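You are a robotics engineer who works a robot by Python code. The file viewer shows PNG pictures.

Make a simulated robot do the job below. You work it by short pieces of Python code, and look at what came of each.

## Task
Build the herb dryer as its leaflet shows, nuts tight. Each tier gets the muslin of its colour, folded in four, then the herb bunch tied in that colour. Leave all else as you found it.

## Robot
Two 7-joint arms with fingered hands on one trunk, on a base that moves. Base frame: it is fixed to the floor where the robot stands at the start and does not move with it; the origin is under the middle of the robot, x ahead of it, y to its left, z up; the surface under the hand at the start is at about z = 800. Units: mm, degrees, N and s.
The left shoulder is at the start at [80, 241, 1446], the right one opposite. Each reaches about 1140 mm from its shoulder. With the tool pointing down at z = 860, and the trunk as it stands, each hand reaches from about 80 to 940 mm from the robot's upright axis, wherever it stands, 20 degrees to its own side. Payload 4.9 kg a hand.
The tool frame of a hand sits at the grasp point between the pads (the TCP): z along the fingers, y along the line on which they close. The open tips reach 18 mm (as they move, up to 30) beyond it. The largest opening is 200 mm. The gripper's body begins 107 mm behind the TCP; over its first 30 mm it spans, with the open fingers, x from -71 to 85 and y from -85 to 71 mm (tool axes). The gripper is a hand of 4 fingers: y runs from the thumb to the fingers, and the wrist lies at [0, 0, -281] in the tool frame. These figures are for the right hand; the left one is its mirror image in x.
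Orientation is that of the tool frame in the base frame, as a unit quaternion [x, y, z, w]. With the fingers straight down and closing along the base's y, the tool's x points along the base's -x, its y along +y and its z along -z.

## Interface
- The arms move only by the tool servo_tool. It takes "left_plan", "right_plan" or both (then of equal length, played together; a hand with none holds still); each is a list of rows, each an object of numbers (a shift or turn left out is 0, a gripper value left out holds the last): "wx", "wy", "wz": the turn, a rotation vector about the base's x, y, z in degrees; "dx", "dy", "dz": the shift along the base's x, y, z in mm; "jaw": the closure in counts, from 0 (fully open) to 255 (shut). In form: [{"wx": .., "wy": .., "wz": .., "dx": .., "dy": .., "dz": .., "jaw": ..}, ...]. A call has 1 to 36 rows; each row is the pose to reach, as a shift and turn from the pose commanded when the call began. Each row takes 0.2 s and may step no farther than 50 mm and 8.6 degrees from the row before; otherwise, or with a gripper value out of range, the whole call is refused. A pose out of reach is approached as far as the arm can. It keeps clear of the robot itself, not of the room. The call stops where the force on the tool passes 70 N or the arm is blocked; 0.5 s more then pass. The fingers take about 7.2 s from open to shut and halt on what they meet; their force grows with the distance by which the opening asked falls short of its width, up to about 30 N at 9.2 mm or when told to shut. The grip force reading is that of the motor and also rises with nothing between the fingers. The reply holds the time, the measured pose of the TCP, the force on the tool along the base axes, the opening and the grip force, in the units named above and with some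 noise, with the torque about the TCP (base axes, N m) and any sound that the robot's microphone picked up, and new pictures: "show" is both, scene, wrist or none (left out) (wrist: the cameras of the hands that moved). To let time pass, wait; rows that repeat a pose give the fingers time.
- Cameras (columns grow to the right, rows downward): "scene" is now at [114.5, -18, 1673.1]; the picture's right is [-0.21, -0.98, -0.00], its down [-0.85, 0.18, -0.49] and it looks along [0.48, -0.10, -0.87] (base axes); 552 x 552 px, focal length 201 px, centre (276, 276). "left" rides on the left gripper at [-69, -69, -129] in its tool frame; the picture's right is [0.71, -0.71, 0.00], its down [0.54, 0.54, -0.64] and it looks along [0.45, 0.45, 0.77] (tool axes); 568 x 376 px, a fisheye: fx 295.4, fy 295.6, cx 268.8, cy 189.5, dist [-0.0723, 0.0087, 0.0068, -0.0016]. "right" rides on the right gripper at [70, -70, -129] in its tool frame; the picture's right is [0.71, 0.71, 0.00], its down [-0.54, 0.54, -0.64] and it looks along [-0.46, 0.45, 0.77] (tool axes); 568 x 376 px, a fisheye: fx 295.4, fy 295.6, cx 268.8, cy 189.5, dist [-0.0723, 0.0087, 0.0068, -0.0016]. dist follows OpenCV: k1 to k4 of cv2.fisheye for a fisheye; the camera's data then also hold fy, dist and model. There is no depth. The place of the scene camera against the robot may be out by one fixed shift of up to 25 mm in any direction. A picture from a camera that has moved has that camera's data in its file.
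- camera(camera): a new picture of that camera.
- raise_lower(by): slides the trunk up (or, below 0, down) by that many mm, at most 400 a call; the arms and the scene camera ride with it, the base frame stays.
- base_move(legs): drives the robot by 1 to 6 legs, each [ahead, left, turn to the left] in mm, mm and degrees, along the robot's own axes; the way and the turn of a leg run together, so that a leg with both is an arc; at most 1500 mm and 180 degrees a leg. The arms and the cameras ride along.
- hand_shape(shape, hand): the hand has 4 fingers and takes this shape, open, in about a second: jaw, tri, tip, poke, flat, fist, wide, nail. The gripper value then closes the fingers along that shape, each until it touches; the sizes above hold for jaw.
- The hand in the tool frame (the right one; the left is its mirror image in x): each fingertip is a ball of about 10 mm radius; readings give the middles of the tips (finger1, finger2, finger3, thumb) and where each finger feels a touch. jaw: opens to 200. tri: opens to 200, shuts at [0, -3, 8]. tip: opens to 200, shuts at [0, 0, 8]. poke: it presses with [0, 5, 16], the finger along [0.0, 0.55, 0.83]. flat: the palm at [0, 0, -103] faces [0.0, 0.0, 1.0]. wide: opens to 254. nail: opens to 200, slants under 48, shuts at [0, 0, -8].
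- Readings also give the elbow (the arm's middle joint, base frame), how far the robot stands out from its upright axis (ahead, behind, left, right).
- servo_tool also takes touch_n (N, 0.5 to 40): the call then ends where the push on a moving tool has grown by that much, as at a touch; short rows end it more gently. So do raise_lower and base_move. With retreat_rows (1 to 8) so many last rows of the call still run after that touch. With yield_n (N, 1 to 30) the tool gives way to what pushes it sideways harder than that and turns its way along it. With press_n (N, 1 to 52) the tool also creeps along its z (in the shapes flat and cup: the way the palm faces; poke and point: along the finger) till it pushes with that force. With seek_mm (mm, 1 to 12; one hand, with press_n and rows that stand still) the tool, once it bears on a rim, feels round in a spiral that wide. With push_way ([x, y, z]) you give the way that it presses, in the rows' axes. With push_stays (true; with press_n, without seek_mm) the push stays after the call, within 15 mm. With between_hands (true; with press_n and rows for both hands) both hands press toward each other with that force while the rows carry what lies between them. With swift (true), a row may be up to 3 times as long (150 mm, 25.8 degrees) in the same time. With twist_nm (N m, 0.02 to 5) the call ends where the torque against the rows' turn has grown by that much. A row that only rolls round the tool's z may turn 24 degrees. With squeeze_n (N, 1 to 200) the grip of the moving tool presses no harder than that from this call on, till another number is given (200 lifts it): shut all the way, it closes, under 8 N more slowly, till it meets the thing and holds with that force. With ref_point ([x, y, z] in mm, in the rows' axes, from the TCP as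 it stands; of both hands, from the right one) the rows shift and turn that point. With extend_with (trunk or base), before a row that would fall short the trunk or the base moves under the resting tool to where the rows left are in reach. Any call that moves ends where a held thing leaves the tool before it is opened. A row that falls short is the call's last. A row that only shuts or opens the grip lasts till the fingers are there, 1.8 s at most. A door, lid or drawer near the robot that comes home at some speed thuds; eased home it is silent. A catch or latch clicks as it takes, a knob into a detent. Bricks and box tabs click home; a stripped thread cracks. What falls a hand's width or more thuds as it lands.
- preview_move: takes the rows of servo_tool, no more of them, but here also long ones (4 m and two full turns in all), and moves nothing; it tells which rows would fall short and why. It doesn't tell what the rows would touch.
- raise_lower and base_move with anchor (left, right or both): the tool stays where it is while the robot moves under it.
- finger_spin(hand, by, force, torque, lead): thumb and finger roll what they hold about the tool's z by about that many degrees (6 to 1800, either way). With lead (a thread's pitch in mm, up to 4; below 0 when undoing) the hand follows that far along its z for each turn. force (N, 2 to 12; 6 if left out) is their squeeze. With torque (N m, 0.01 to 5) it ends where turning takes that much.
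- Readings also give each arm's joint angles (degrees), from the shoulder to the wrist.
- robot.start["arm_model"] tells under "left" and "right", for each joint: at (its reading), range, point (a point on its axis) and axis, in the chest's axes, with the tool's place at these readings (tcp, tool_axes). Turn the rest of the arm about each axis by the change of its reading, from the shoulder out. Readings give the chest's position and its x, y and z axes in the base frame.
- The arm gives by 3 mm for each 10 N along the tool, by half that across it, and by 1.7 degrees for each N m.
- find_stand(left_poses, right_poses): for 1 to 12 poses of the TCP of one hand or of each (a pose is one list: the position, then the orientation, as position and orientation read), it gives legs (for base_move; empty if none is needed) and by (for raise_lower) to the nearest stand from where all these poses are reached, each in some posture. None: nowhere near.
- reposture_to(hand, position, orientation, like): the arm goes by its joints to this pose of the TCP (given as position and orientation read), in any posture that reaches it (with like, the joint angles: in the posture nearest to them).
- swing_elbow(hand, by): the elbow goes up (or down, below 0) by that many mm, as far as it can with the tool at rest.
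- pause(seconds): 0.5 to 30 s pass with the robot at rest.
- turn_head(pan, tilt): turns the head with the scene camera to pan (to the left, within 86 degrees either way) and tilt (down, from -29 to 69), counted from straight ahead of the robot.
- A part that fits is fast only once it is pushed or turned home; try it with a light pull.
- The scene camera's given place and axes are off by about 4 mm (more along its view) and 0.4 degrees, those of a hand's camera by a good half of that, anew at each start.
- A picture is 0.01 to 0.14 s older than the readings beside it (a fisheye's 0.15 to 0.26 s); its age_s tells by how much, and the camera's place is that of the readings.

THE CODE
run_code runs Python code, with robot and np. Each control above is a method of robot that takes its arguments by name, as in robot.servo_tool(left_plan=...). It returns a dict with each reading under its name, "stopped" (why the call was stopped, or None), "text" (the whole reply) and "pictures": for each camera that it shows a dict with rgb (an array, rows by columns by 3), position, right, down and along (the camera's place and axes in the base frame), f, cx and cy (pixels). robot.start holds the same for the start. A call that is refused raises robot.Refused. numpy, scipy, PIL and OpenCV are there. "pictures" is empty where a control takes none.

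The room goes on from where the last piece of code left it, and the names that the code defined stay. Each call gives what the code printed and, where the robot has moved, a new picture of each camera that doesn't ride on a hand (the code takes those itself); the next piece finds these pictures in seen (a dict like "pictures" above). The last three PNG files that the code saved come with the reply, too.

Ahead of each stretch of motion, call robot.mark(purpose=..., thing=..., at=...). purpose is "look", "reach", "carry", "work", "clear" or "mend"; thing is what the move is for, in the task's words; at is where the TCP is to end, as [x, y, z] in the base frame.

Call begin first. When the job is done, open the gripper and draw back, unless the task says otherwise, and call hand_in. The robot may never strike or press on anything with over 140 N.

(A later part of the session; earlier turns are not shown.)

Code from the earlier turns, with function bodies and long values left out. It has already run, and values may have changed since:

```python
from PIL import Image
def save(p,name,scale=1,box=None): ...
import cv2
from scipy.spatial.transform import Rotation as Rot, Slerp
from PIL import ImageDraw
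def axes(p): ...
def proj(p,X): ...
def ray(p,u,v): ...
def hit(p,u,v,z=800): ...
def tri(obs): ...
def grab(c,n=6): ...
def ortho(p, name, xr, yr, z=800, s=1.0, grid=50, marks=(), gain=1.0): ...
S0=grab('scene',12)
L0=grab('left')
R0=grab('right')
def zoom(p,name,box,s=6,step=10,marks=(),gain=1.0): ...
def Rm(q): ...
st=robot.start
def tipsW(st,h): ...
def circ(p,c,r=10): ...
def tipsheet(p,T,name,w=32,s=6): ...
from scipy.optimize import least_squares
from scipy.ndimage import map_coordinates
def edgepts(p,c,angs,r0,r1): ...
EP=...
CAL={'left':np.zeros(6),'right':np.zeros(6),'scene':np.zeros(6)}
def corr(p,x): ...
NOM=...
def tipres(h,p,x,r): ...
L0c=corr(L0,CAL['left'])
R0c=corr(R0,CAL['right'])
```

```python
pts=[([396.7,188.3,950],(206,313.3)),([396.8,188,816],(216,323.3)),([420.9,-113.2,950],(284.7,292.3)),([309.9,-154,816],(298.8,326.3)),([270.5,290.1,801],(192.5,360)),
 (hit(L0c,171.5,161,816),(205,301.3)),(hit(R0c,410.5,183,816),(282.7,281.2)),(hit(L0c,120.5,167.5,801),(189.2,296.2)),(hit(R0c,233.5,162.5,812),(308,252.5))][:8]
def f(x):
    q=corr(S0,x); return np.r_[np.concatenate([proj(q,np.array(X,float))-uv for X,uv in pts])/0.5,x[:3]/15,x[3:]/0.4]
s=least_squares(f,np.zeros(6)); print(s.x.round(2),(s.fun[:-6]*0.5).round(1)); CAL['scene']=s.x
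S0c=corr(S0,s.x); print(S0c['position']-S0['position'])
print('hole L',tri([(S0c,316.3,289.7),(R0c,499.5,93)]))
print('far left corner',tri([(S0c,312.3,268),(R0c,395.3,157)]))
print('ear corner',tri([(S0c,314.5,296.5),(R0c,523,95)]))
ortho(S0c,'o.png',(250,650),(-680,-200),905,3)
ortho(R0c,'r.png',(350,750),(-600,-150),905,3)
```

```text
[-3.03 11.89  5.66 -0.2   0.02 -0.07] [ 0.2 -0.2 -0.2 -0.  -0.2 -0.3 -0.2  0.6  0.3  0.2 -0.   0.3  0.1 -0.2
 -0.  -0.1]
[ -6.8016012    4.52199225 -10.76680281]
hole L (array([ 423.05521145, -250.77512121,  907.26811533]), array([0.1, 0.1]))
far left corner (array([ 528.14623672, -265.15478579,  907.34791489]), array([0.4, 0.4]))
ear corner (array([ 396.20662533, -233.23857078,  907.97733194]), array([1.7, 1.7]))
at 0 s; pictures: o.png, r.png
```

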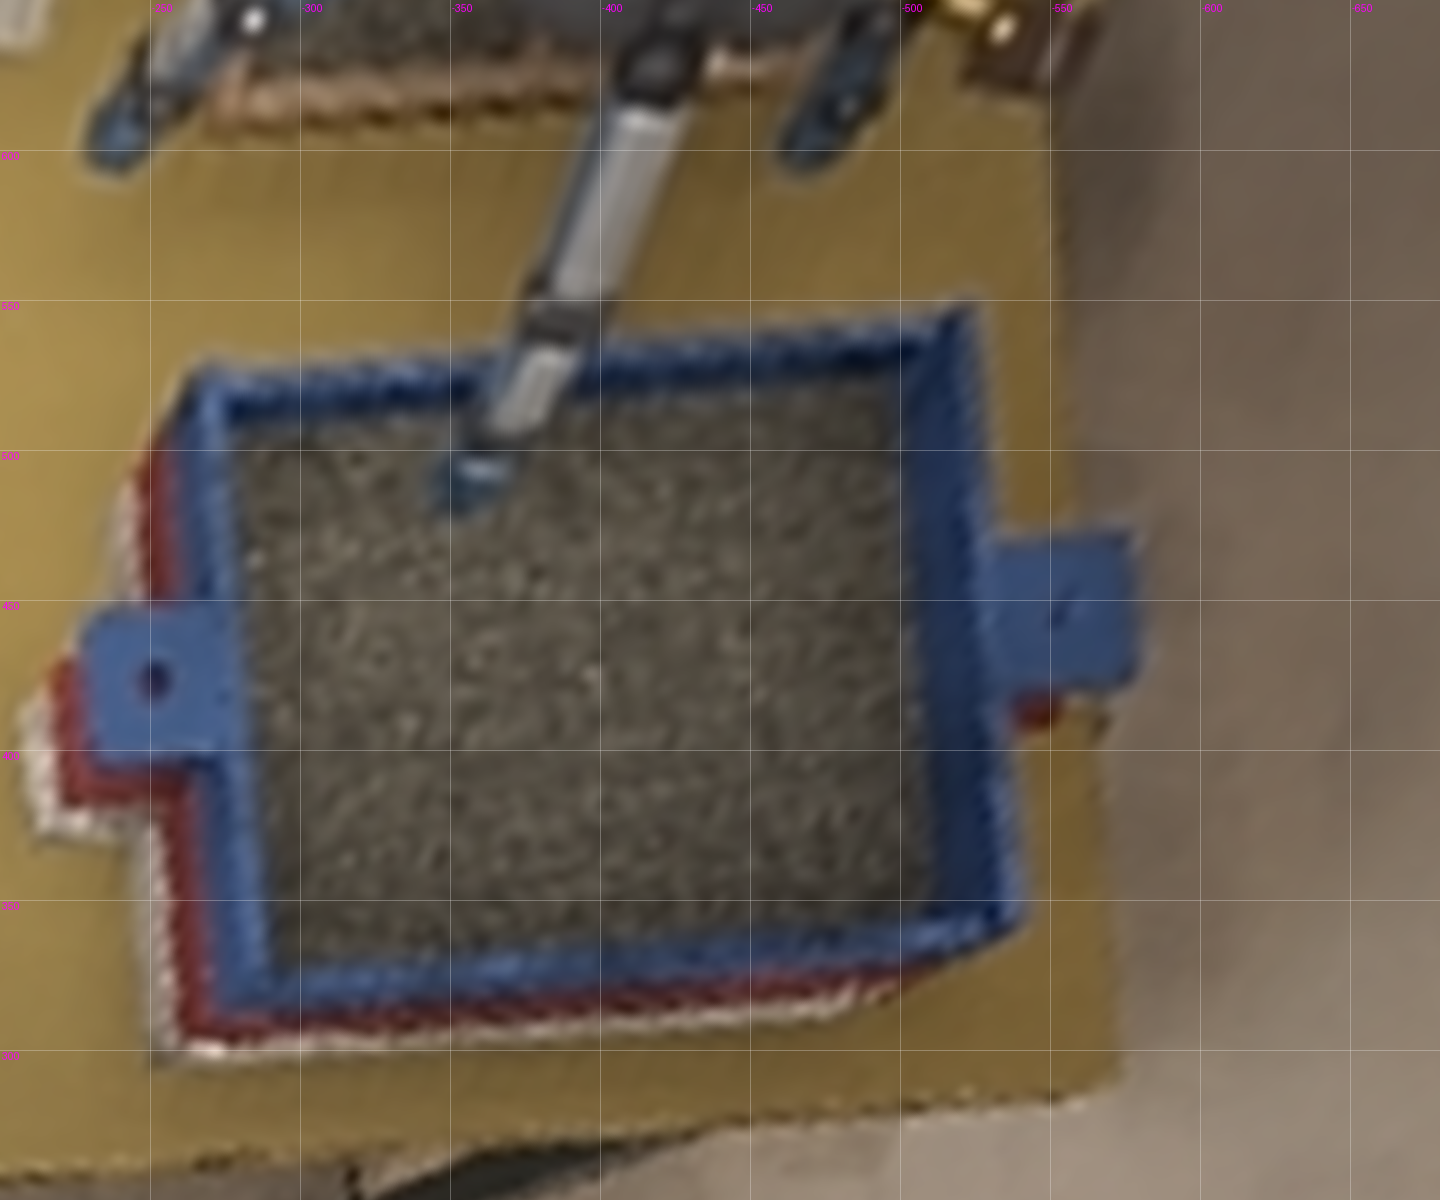

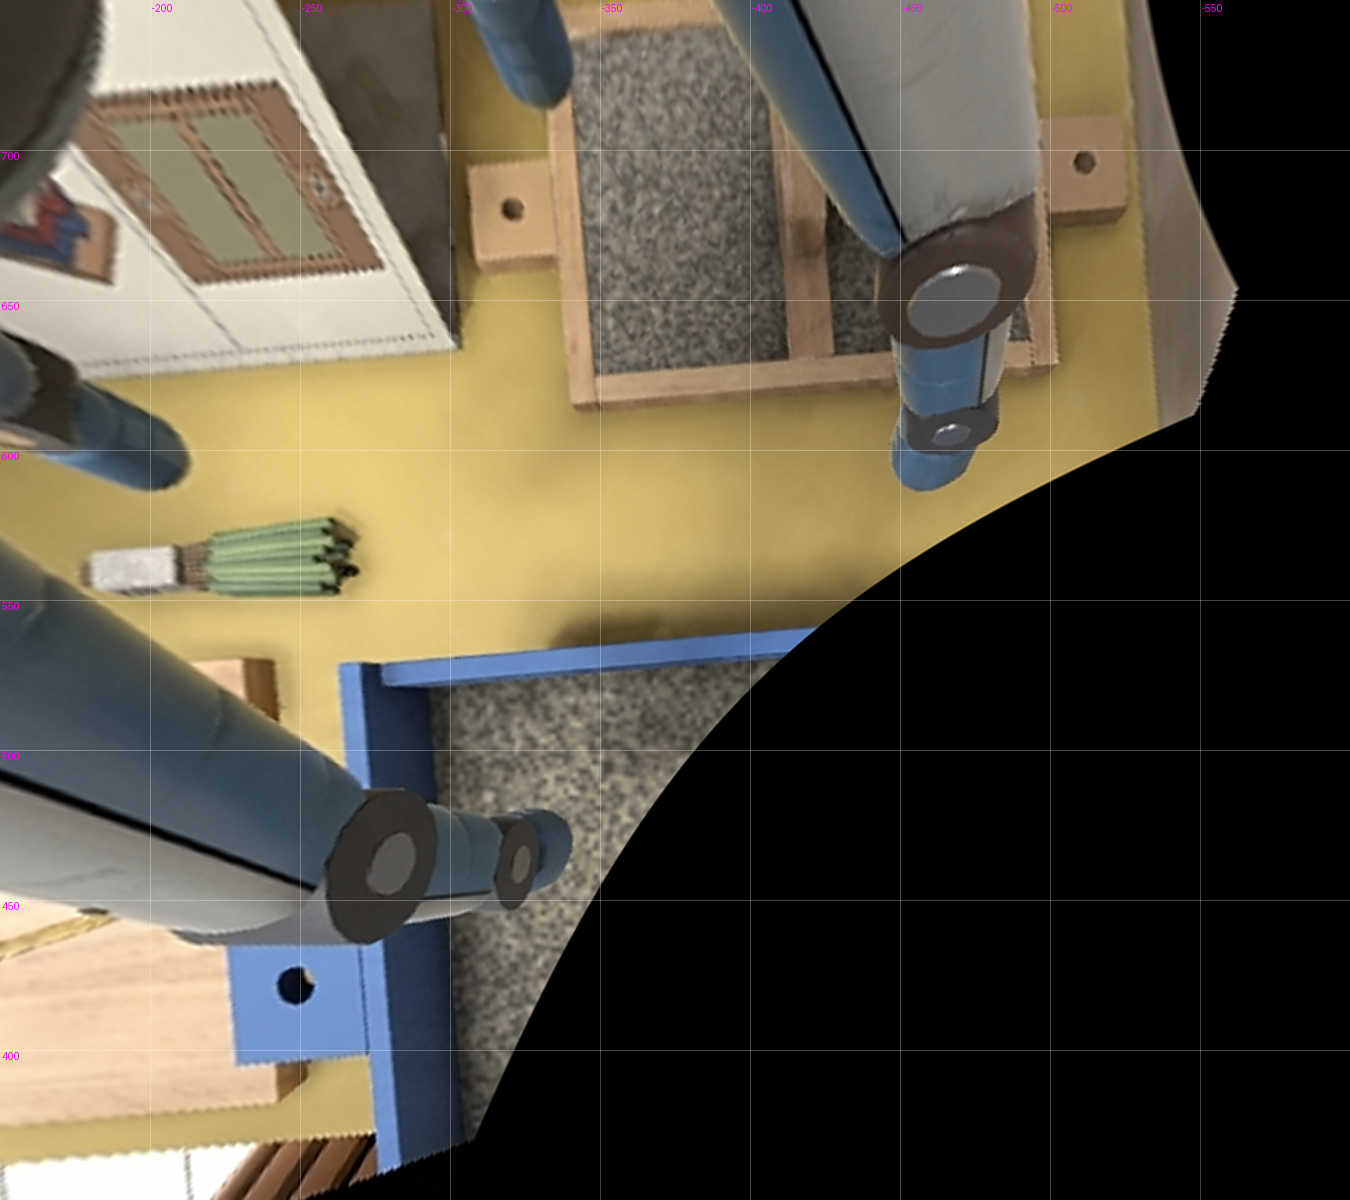

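```python
import time
R_DOWN=np.array([[-1,0,0],[0,1,0],[0,0,-1.]])
def Rz(a): return Rot.from_euler('z',a,degrees=True).as_matrix()
def Rv(v): return Rot.from_rotvec(np.radians(v)).as_matrix()
def ori(yaw,lean=0,leandir=0):
    # fingers point down, leaning by 'lean' degrees toward the azimuth leandir
    ax=np.array([np.sin(np.radians(leandir)),-np.cos(np.radians(leandir)),0])
    return Rv(ax*lean)@Rz(yaw)@R_DOWN
def yawof(R): return np.degrees(np.arctan2(-R[0,1],R[1,1]))
LAST=dict(robot.start)
CMD={h:[np.array(LAST[h+'_position'],float),Rm(LAST[h+'_orientation'])] for h in ['left','right']}
def pos(h): return np.array(LAST[h+'_position'],float)
def rot(h): return Rm(LAST[h+'_orientation'])
def sync(h): CMD[h]=[pos(h),rot(h)]
def show(r,hs=('left','right')):
    print('t',r.get('time_s'),'stopped:',r.get('stopped'))
    for h in hs:
        if h+'_position' in r:
            R=Rm(r[h+'_orientation'])
            print(' ',h,r[h+'_position'],'yaw %.1f'%yawof(R),'z',R[:,2].round(3),'F',r[h+'_ft_force'],'gap',r[h+'_finger_gap'],'gf',r[h+'_finger_force'],'J',r[h+'_joint angles'])
    known=('time_s','left_','right_','trunk travel','robot x','stands out','chest ','head pan')
    for ln in r['text'].split('\n'):
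        if not ln.startswith(known) or 'touch' in ln: print('   >',ln)
def upd(r):
    LAST.update({k:v for k,v in r.items() if k!='pictures'}); return r
def J(gap): return float(np.clip(255*(1-gap/200),0,255))
def cam(c,n=4): return corr(grab(c,n),CAL[c])
r=upd(robot.hand_shape(shape='tip',hand='left')) if robot.mark(purpose='reach',thing='blue tier',at=[335,-409,900]) or True else None
r=upd(robot.hand_shape(shape='tip',hand='right'))
print(r['text'])
save(cam('left'),'l.png',2); save(cam('right'),'r.png',2)
```

```text
time_s: 1.8
left_position: [492.3, 72.4, 981.3]
left_orientation: [0.0, 1.0, 0.001, -0.002]
left_ft_force: [0.8, -0.3, -0.1]
left_moment: [0.08, 0.17, 0.02]
left_finger_gap: 199.5
left_finger_force: 0.0
left_shape: tip
left_fingertips: [[-144.3, 0.4, -11.2], [0.3, 110.6, 7.6], [142.7, 0.0, -10.6], [0.0, -108.8, 7.8]]
left_joint angles: [41.7, 66.0, -102.5, 124.1, -116.7, 93.7, -5.8]
left_elbow: [409.0, 480.0, 1256.0]
right_position: [586.5, -340.4, 942.0]
right_orientation: [0.0, 1.0, 0.001, -0.001]
right_ft_force: [0.0, 0.1, -0.1]
right_moment: [-0.05, 0.02, 0.05]
right_finger_gap: 199.9
right_finger_force: 0.0
right_shape: tip
right_fingertips: [[144.5, -0.4, -11.0], [0.6, 108.7, 8.2], [-143.8, 0.1, -12.1], [0.2, -109.9, 7.5]]
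right_joint angles: [65.2, 78.1, -110.4, 110.8, 71.1, -75.7, -39.9]
right_elbow: [297.0, -619.0, 1340.0]
trunk travel left (down, up): [-464.0, 376.0]
robot x, y, heading: [0.3, 2.1, 0.0]
stands out: [740.0, 300.0, 560.0, 700.0]
chest position: [6.0, -1.4, 1446.1]
chest axes: [[1.0, 0.0, -0.0042], [0.0, 1.0, 0.001], [0.0042, -0.001, 1.0]]
head pan, tilt: [-11.8, 60.3]
at 2 s; pictures: scene, l.png, r.png
```

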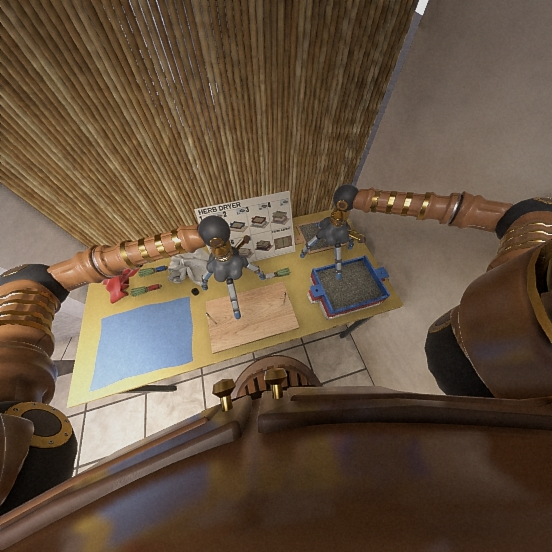

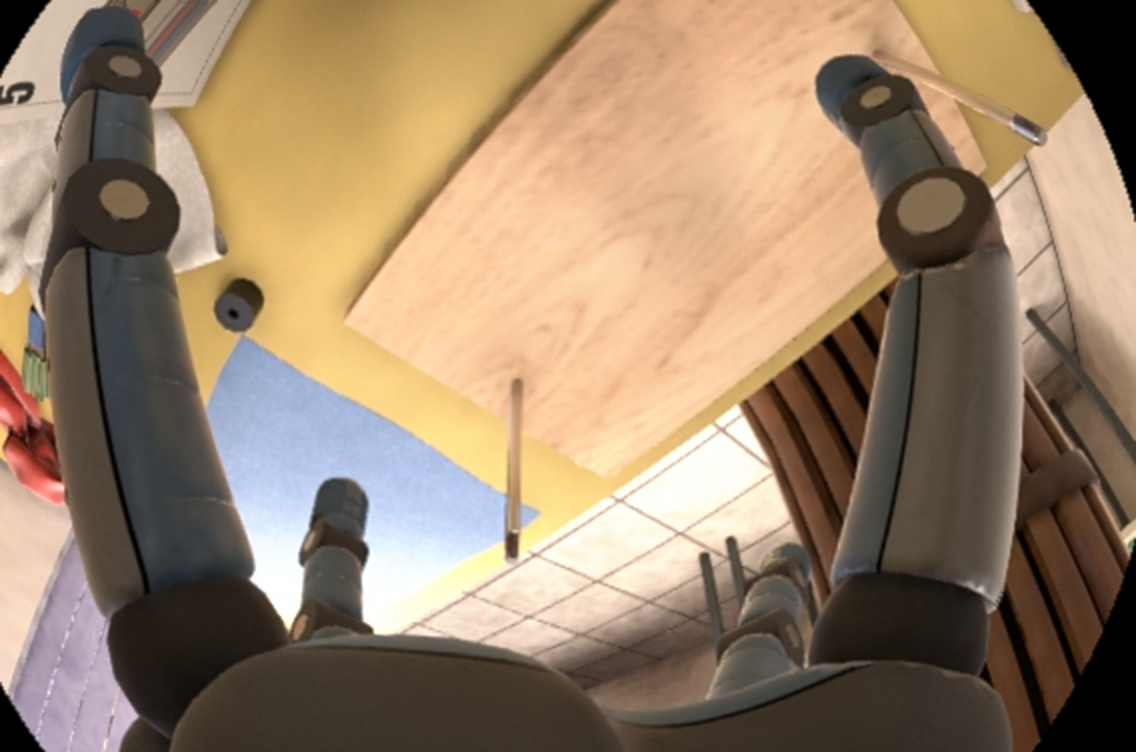

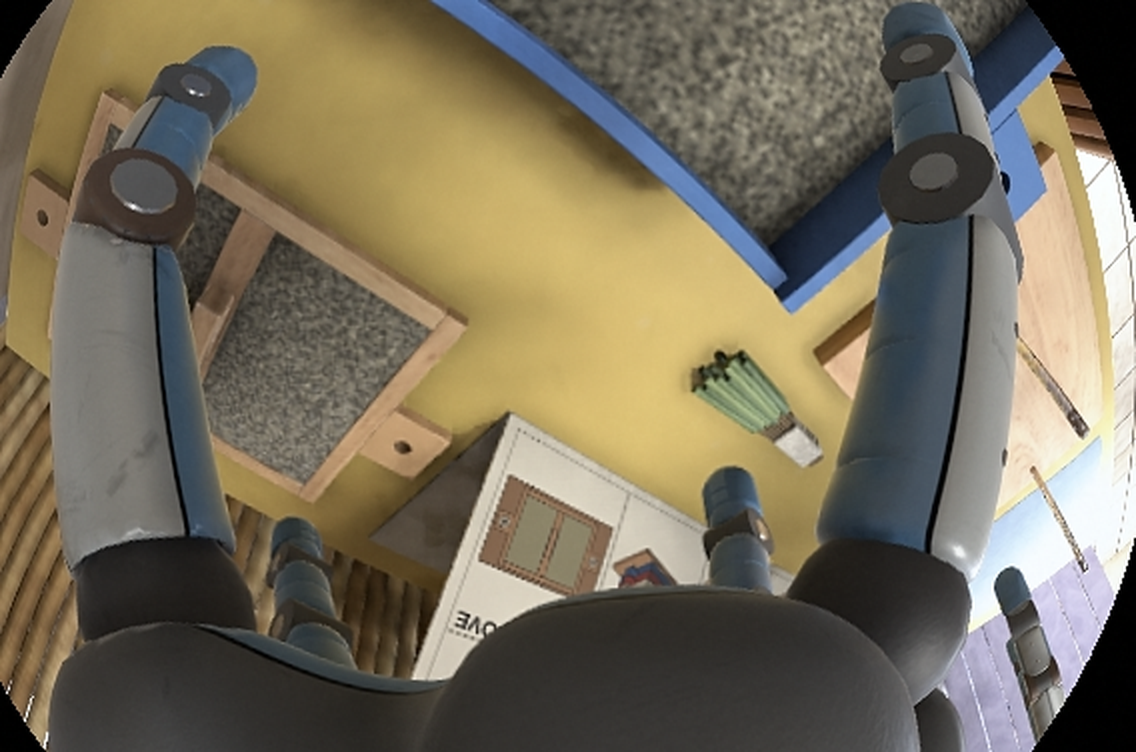

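```python
from scipy.ndimage import gaussian_filter1d
def dense(start,wps,smooth=0.0,vmax=45,wmax=7.5):
    # polyline through waypoints (pos,R); returns dense pos, rotations and 'rows needed' parameter
    Ps=[np.array(start[0],float)]; Rs=[start[1]]
    for w in wps:
        Ps.append(np.array(w[0],float)); Rs.append(Rs[-1] if w[1] is None else w[1])
    Ps=np.array(Ps); RR=Rot.from_matrix(np.array(Rs))
    seg=[max(np.linalg.norm(Ps[i+1]-Ps[i])/vmax,np.degrees((RR[i+1]*RR[i].inv()).magnitude())/wmax,1e-4) for i in range(len(Ps)-1)]
    s=np.r_[0,np.cumsum(seg)]; t=np.linspace(0,s[-1],400)
    Pd=np.stack([np.interp(t,s,Ps[:,k]) for k in range(3)],-1); Q=Slerp(s,RR)(np.clip(t,0,s[-1])).as_quat()
    for i in range(1,len(Q)):
        if Q[i]@Q[i-1]<0: Q[i]*=-1
    if smooth>0 and len(wps)>1:
        sig=min(smooth/(t[1]-t[0]),90); n=399
        def sm(A):
            E=np.vstack([2*A[0]-A[n:0:-1],A,2*A[-1]-A[-2:-n-2:-1]]); return gaussian_filter1d(E,sig,axis=0)[n:-n]
        Pd=sm(Pd); Q=sm(Q)
    return t,Pd,Q
def ease(n,ramp=2.0):
    k=np.arange(n)+0.5; v=np.minimum(1,np.minimum(k+0.3,n-k+0.3)/ramp); return np.cumsum(v)/v.sum()
def need(T,ramp=2.0):
    n=1
    while np.diff(np.r_[0,ease(n,ramp)]).max()*T>1.0: n+=1
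    return n
def sample(D,fr):
    t,Pd,Q=D; tt=fr*t[-1]
    P=np.stack([np.interp(tt,t,Pd[:,k]) for k in range(3)],-1); q=np.stack([np.interp(tt,t,Q[:,k]) for k in range(4)],-1)
    return [(P[i],Rot.from_quat(q[i]).as_matrix()) for i in range(len(tt))]
def torows(h,poses,jaws=None):
    p0,R0_=CMD[h]; rows=[]
    for i,(p,R) in enumerate(poses):
        d=p-p0; w=np.degrees(Rot.from_matrix(R@R0_.T).as_rotvec())
        row=dict(dx=float(d[0]),dy=float(d[1]),dz=float(d[2]),wx=float(w[0]),wy=float(w[1]),wz=float(w[2]))
        if jaws is not None and jaws[i] is not None: row['jaw']=float(jaws[i])
        rows.append(row)
    return rows
def play(poses,jaws=None,quiet=False,preview=False,**kw):
    # poses: {hand:[(p,R),...]}
    jaws=jaws or {}; n=len(next(iter(poses.values())))
    nch=int(np.ceil(n/36)); cuts=np.linspace(0,n,nch+1).round().astype(int)
    for a,b in zip(cuts[:-1],cuts[1:]):
        args={h+'_plan':torows(h,ps[a:b],jaws[h][a:b] if jaws.get(h) is not None else None) for h,ps in poses.items()}
        if preview:
            print(robot.preview_move(**args)['text']); continue
        r=upd(robot.servo_tool(**args,**kw))
        for h,ps in poses.items():
            CMD[h]=[np.array(ps[b-1][0],float),ps[b-1][1]]
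            if r['stopped'] or kw.get('press_n') or kw.get('yield_n') or np.linalg.norm(CMD[h][0]-pos(h))>8: sync(h)
        if r['stopped']: break
    if preview: return
    if not quiet: show(r,tuple(poses))
    return r
def go(left=None,right=None,gl=None,gr=None,n=None,smooth=1.0,vmax=45,wmax=7.5,hold=0,jstart=0,**kw):
    D={h:dense(CMD[h],w,smooth,vmax,wmax) for h,w in [('left',left),('right',right)] if w is not None}
    N=max([need(d[0][-1]) for d in D.values()]+[n or 1])
    poses={h:sample(d,ease(N)) for h,d in D.items()}
    for h in poses: poses[h]+= [poses[h][-1]]*hold
    jaws={h:[None if i<jstart else J(g) for i in range(N+hold)] for h,g in [('left',gl),('right',gr)] if g is not None and h in poses}
    return play(poses,jaws,**kw)
TY=4.5
w=[([545,-10,1060],ori(-135+TY,27,TY))]
go(left=w,preview=True)
```

```text
every row is in reach
left fingertips at the last pose, as now bent (base frame): [[456.0, -118.0, 1024.0], [623.0, -81.0, 1089.0], [621.0, 99.0, 1116.0], [472.0, 63.0, 1018.0]]
at 2 s; pictures: scene
```

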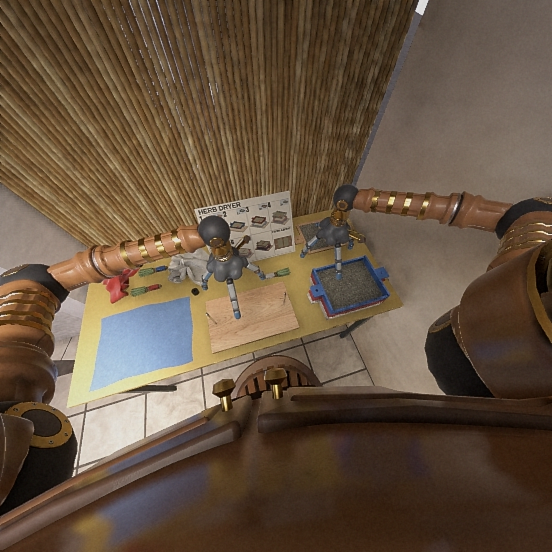

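```python
robot.mark(purpose='look',thing='leaflet',at=[545,-10,1060])
go(left=[([510,45,1035],ori(-45,9,TY)),([545,-10,1060],ori(-135+TY,27,TY))])
L1=cam('left',8)
Image.fromarray(L1['rgb']).rotate(180).resize((568*3,376*3),Image.LANCZOS).save('l.png')
S1=cam('scene',10); ortho(S1,'o.png',(230,900),(-680,720),800,1.1)
```

```text
t 7.0 stopped: None
  left [544.4, -8.8, 1060.9] yaw -133.8 z [ 0.451  0.034 -0.892] F [-1.7, 1.0, -0.7] gap 199.5 gf 0.0 J [19.1, 96.1, -113.8, 129.8, -125.4, 81.3, -102.2]
   > left joints allow a turn about the tool's z of: [90.0, -310.0]
at 7 s; pictures: scene, l.png, o.png
```

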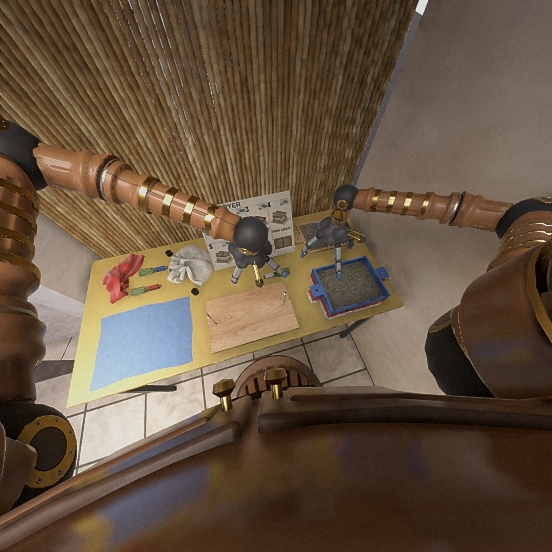

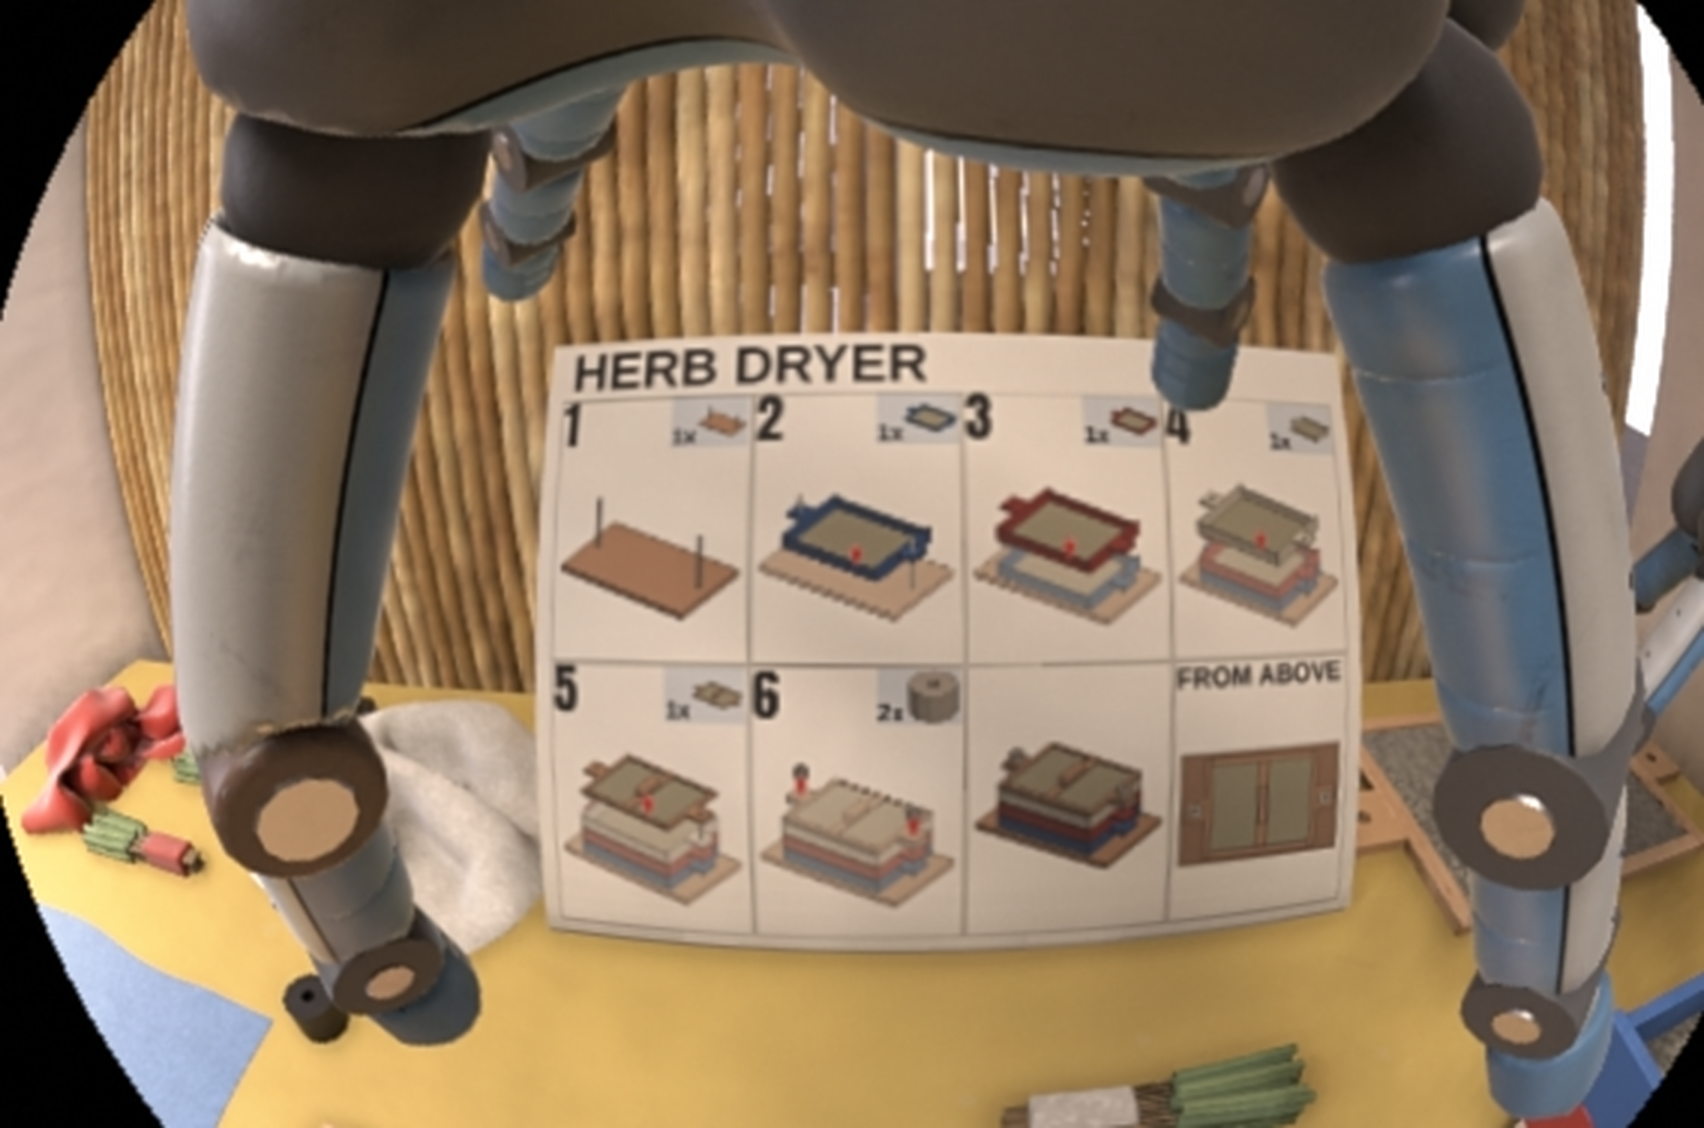

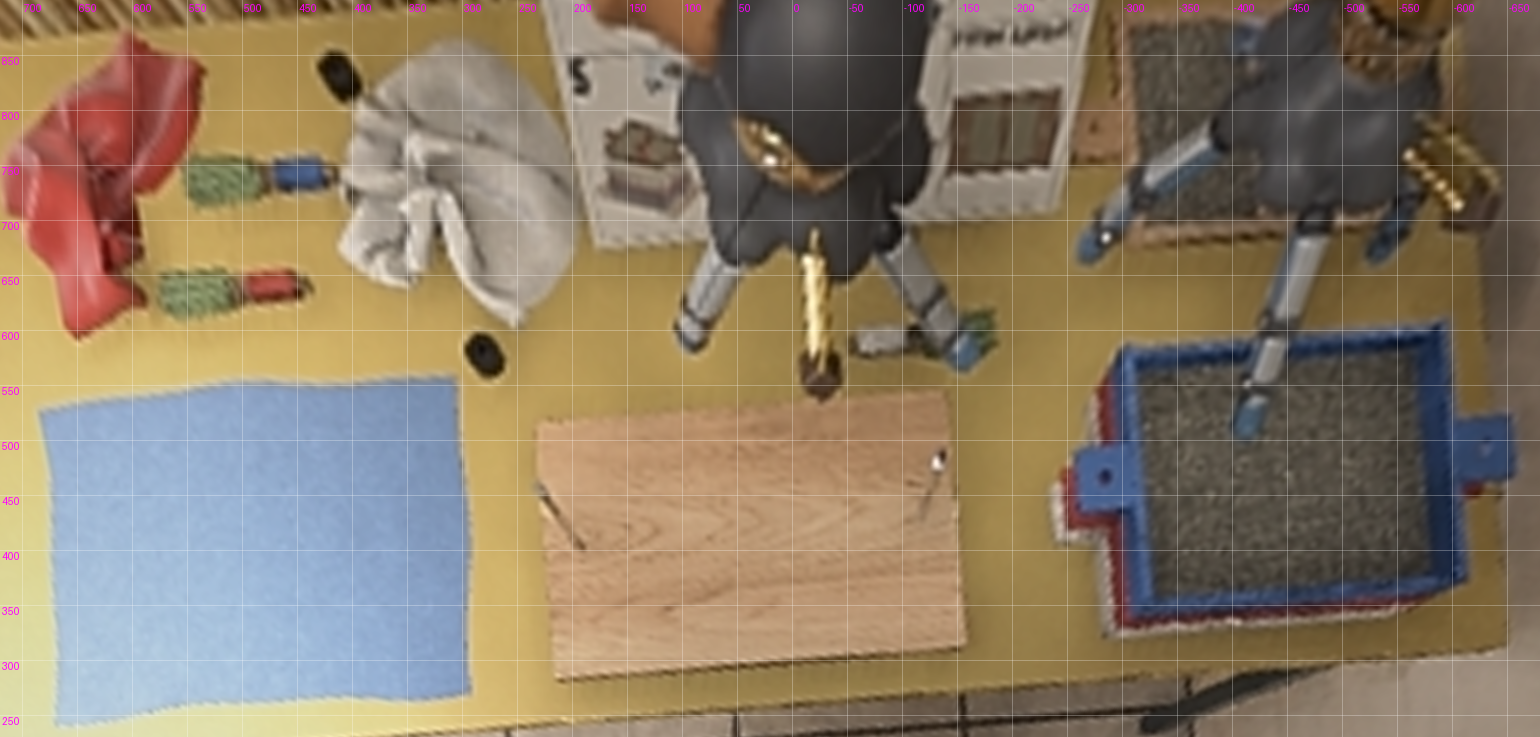

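```python
Image.fromarray(L1['rgb']).rotate(180).crop((175,105,460,320)).resize((285*5,215*5),Image.LANCZOS).save('leaf.png')
ex=Rz(TY)[:,0]; ey=Rz(TY)[:,1]
TC=np.array([435,-401.5,0])
pL=TC-101*ex+[0,0,965]; pR=TC+101*ex+[0,0,965]
robot.mark(purpose='reach',thing='blue tier',at=list(pL-[0,0,75]))
wl=[([400,-200,1040],ori(-105,8,TY)),(pL+[0,15,25],ori(-90+TY)),(pL,ori(-90+TY))]
wr=[(pR+[25,25,25],ori(35)),(pR,ori(90+TY))]
go(left=wl,right=wr,preview=True)
go(left=wl,right=wr,gl=42,gr=42,n=26)
L2=cam('left'); R2=cam('right')
save(L2,'l.png',2.5); save(R2,'r.png',2.5)
```

```text
every row is in reach
left fingertips at the last pose, as now bent (base frame): [[345.0, -552.0, 977.0], [443.0, -400.0, 957.0], [322.0, -263.0, 978.0], [224.0, -417.0, 958.0]]
right fingertips at the last pose, as now bent (base frame): [[546.0, -535.0, 977.0], [426.0, -401.0, 958.0], [523.0, -250.0, 977.0], [644.0, -384.0, 958.0]]
t 10.4 stopped: stopped in row 13 (right hand): the arm was blocked (forearm on something outside); the commanded pose is now the measured one
  left [418.8, -170.2, 1044.1] yaw -109.0 z [ 0.186  0.031 -0.982] F [-1.8, 1.0, -0.5] gap 29.5 gf 16.5 J [-0.8, 84.8, -103.2, 116.4, -109.1, 87.6, -78.8]
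  right [555.3, -355.2, 988.2] yaw 40.5 z [-0.001  0.002 -1.   ] F [1.5, -1.2, -1.8] gap 46.9 gf 2.0 J [68.6, 85.4, -111.0, 117.3, 76.0, -73.5, -79.0]
   > left joints allow a turn about the tool's z of: [90.0, -260.0]
   > right joints allow a turn about the tool's z of: [270.0, -90.0]
   > the right forearm leant on something, up to 72 N
   > hardest press of base, trunk or arm so far: 71 N
   > stops so far: 1
   > stopped in row 13 (right hand): the arm was blocked (forearm on something outside); the commanded pose is now the measured one
at 12 s; hardest press of base, trunk or arm so far: 71 N; pictures: scene, leaf.png, l.png, r.png
```

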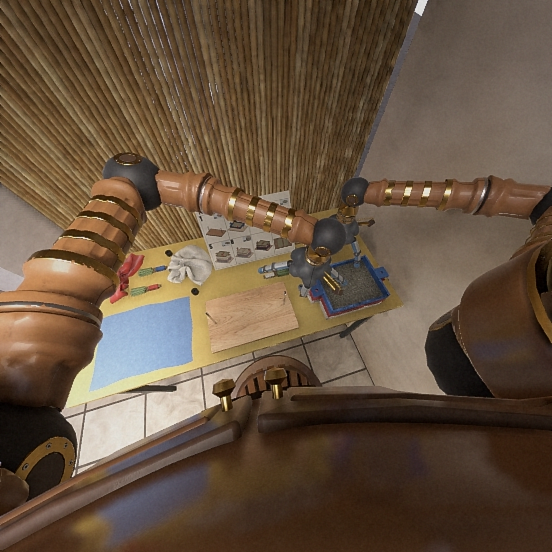

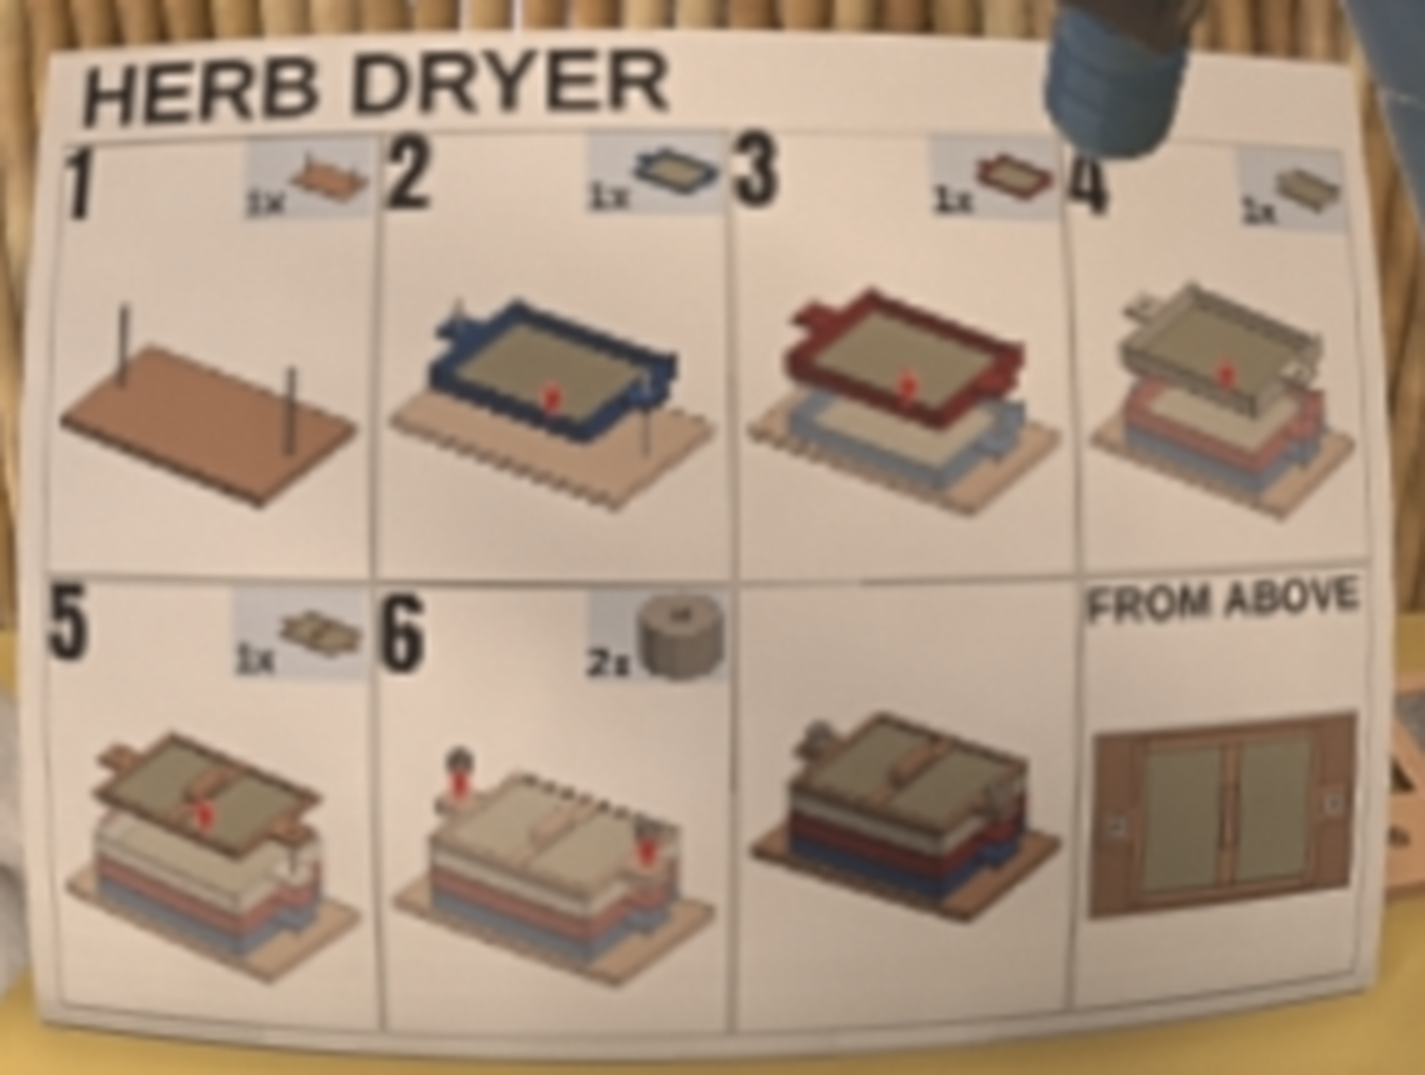

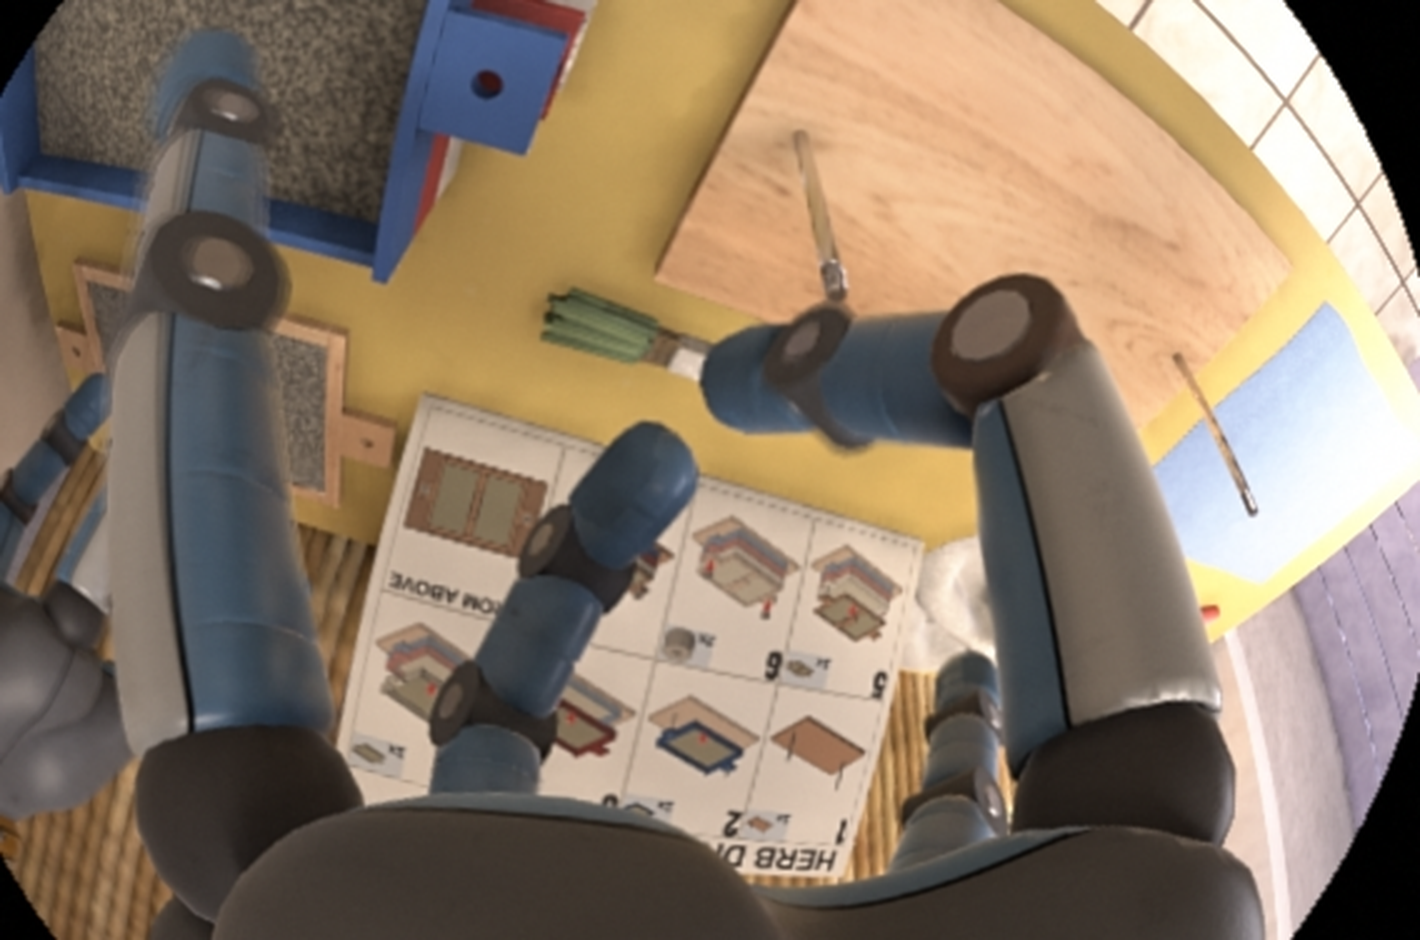

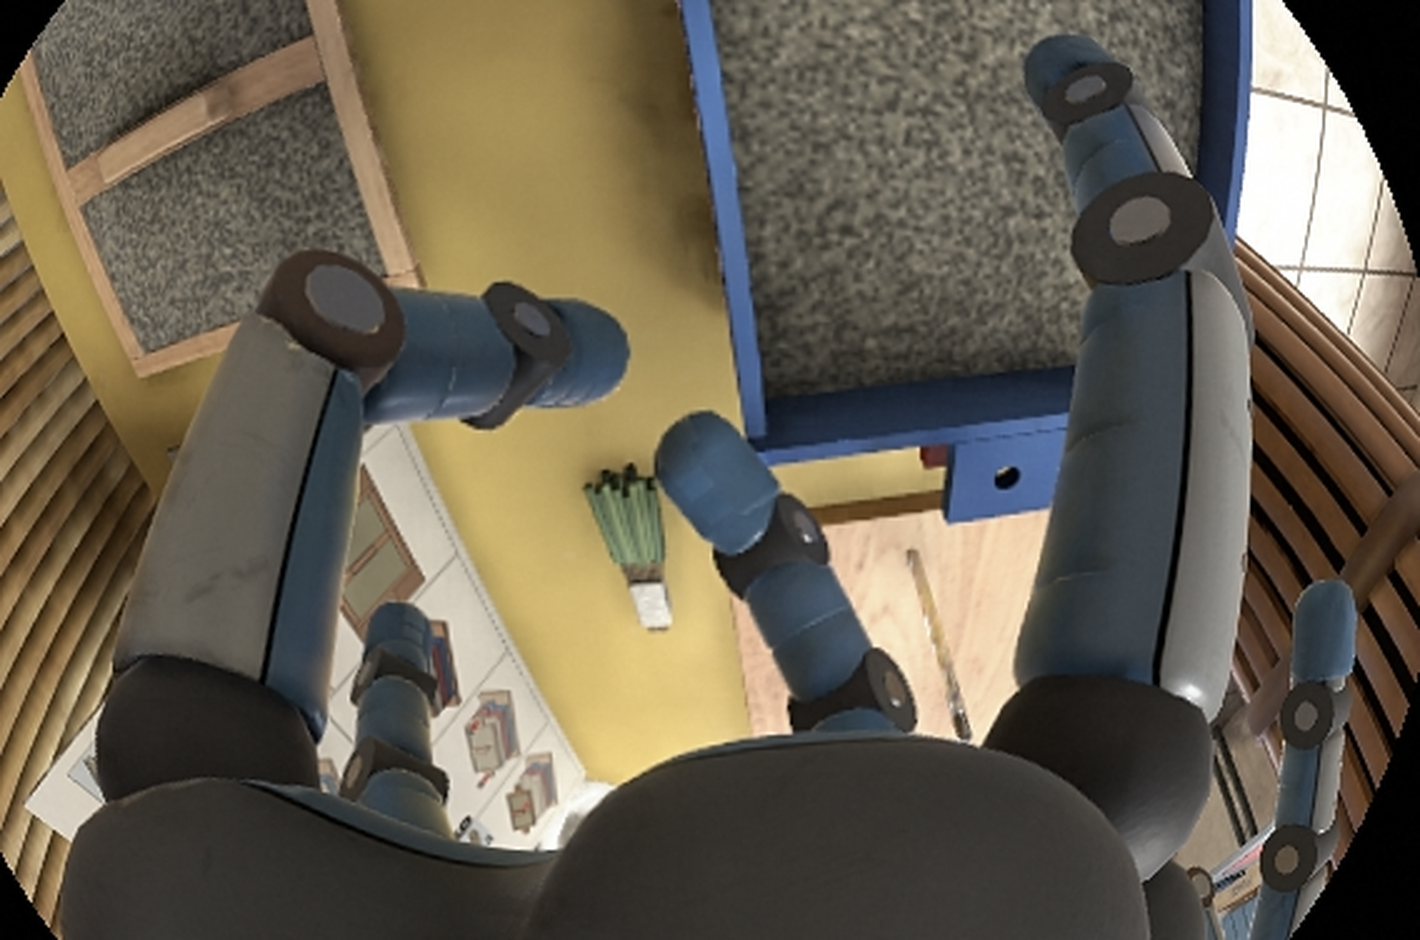

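```python
print({k:v for k,v in LAST.items() if k not in('arm_model','text')})
r=robot.camera(camera='scene'); print(r.keys())
S2=cam('scene',8)
im=np.clip(S2['rgb'].astype(float)*1.3,0,255).astype(np.uint8)
Image.fromarray(im).resize((1380,1380),Image.LANCZOS).save('s.png')
ortho(S2,'o.png',(-200,1500),(-1500,1500),0,0.5,grid=100,gain=1.3)
```

```text
{'stopped': 'stopped in row 13 (right hand): the arm was blocked (forearm on something outside); the commanded pose is now the measured one', 'time_s': 10.4, 'left_position': [418.8, -170.2, 1044.1], 'left_orientation': [0.808, 0.581, 0.085, 0.042], 'left_ft_force': [-1.8, 1.0, -0.5], 'left_moment': [-0.01, -0.35, -0.16], 'left_finger_gap': 29.5, 'left_finger_force': 16.5, 'left_shape': 'tip', 'left_fingertips': [[-125.5, -0.3, 2.7], [0.3, 9.8, -1.8], [129.0, -0.7, -0.8], [0.3, -19.6, 0.9]], 'left_joint angles': [-0.8, 84.8, -103.2, 116.4, -109.1, 87.6, -78.8], 'left_elbow': [524.0, 193.0, 1396.0], 'right_position': [555.3, -355.2, 988.2], 'right_orientation': [-0.346, 0.938, 0.001, 0.0], 'right_ft_force': [1.5, -1.2, -1.8], 'right_moment': [0.35, 0.17, 0.1], 'right_finger_gap': 46.9, 'right_finger_force': 2.0, 'right_shape': 'tip', 'right_fingertips': [[138.0, 0.3, -5.7], [-0.4, 26.7, 6.0], [-138.1, -0.4, -6.3], [-0.4, -33.5, 7.4]], 'right_joint angles': [68.6, 85.4, -111.0, 117.3, 76.0, -73.5, -79.0], 'right_elbow': [277.0, -641.0, 1395.0], 'trunk travel left (down, up)': [-463.0, 377.0], 'robot x, y, heading': [-0.0, 2.0, -0.1], 'stands out': [680.0, 300.0, 320.0, 720.0], 'chest position': [2.5, 3.2, 1445.2], 'chest axes': [[1.0, -0.0019, -0.0019], [0.0018, 1.0, -0.0024], [0.0019, 0.0024, 1.0]], 'head pan, tilt': [-11.8, 60.3], 'pictures': {'scene': {'position': array([ 114.5,  -18. , 1673.1]), 'right': array([-2.051e-01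, -9.787e-01, -1.000e-04]), 'down': array([-0.8526,  0.1787, -0.491 ]), 'along': array([ 0.4806, -0.1006, -0.8711]), 'f': 200.7, 'cx': 276.0, 'cy': 276.0, 'age_s': 0.035, 'rgb': array([[[ 72,  52,  30],
        [ 77,  58,  36],
        [ 72,  54,  35],
        ...,
        [105,  92,  86],
        [107,  93,  87],
        [110,  95,  87]],

       [[ 93,  73,  51],
        [ 87,  67,  46],
        [ 78,  58,  38],
        ...,
        [106,  94,  86],
        [108,  94,  87],
        [109,  93,  86]],

       [[ 90,  72,  48],
        [ 92,  72,  50],
        [ 86,  65,  45],
        ...,
        [107,  96,  88],
        [108,  93,  85],
        [108,  94,  85]],

       ...,

       [[ 91,  69,  55],
        [ 91,  67,  54],
        [ 91,  67,  55],
        ...,
        [ 60,  38,  26],
        [ 59,  37,  25],
        [ 58,  39,  25]],

       [[ 60,  39,  24],
        [ 61,  38,  23],
        [ 68,  44,  29],
        ...,
        [ 60,  40,  27],
        [ 62,  42,  27],
        [ 59,  39,  27]],

       [[ 62,  40,  25],
        [ 61,  39,  25],
        [ 58,  32,  20],
        ...,
        [ 60,  40,  29],
        [ 59,  38,  27],
        [ 55,  35,  24]]], shape=(552, 552, 3), dtype=uint8)}, 'right': {'position': array([ 517.2, -411. , 1070.8]), 'right': array([-7.069e-01,  7.073e-01,  7.000e-04]), 'down': array([0.5422, 0.5413, 0.6427]), 'along': array([ 0.4541,  0.4548, -0.7662]), 'f': 295.4, 'cx': 268.8, 'cy': 189.5, 'fy': 295.6, 'dist': array([-0.0723,  0.0087,  0.0068, -0.0016]), 'model': 'fisheye', 'age_s': 0.244, 'rgb': array([[[4, 3, 3],
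        [0, 0, 0],
        [0, 0, 0],
        ...,
        [0, 0, 0],
        [0, 0, 0],
        [2, 3, 1]],

       [[1, 2, 1],
        [0, 0, 0],
        [0, 0, 0],
        ...,
        [0, 0, 0],
        [0, 0, 0],
        [0, 1, 0]],

       [[0, 0, 2],
        [0, 0, 0],
        [0, 0, 0],
        ...,
        [2, 2, 1],
        [2, 2, 1],
        [0, 0, 0]],

       ...,

       [[3, 0, 0],
        [0, 0, 0],
        [1, 0, 0],
        ...,
        [3, 2, 3],
        [2, 2, 3],
        [0, 0, 0]],

       [[3, 0, 0],
        [1, 0, 0],
        [3, 4, 3],
        ...,
        [1, 1, 2],
        [1, 0, 0],
        [0, 0, 0]],

       [[1, 0, 0],
        [0, 0, 0],
        [1, 1, 1],
        ...,
        [0, 0, 0],
        [0, 0, 0],
        [0, 0, 0]]], shape=(376, 568, 3), dtype=uint8)}, 'left': {'position': array([ 561. ,    2.8, 1110. ]), 'right': array([-7.069e-01, -7.073e-01,  5.000e-04]), 'down': array([-0.541 ,  0.5411,  0.6438]), 'along': array([-0.4557,  0.4549, -0.7652]), 'f': 295.4, 'cx': 268.8, 'cy': 189.5, 'fy': 295.6, 'dist': array([-0.0723,  0.0087,  0.0068, -0.0016]), 'model': 'fisheye', 'age_s': 0.207, 'rgb': array([[[0, 1, 2],
        [0, 2, 1],
        [2, 2, 1],
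        ...,
        [0, 0, 1],
        [0, 0, 0],
        [0, 0, 0]],

       [[1, 1, 1],
        [1, 1, 2],
        [0, 0, 0],
        ...,
        [0, 0, 0],
        [2, 1, 2],
        [2, 1, 2]],

       [[0, 0, 0],
        [0, 0, 0],
        [1, 0, 0],
        ...,
        [0, 0, 0],
        [3, 1, 3],
        [3, 1, 2]],

       ...,

       [[1, 0, 0],
        [2, 0, 2],
        [1, 0, 1],
        ...,
        [0, 0, 0],
        [0, 0, 0],
        [0, 0, 0]],

       [[1, 0, 2],
        [1, 0, 1],
        [0, 0, 0],
        ...,
        [0, 0, 0],
        [0, 0, 0],
        [0, 0, 0]],

       [[0, 0, 1],
        [0, 0, 0],
        [0, 0, 0],
        ...,
        [0, 0, 0],
        [0, 0, 0],
        [0, 0, 0]]], shape=(376, 568, 3), dtype=uint8)}}, "left joints allow a turn about the tool's z of": [90.0, -260.0], "right joints allow a turn about the tool's z of": [270.0, -90.0], 'the right forearm leant on something, up to 72 N': '', 'hardest press of base, trunk or arm so far': '71 N', 'stops so far': 1, 'stopped in row 13 (right hand)': 'the arm was blocked (forearm on something outside); the commanded pose is now the measured one'}
dict_keys(['stopped', 'text', 'taken', 'pictures'])
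at 12 s; hardest press of base, trunk or arm so far: 71 N; pictures: s.png, o.png
```

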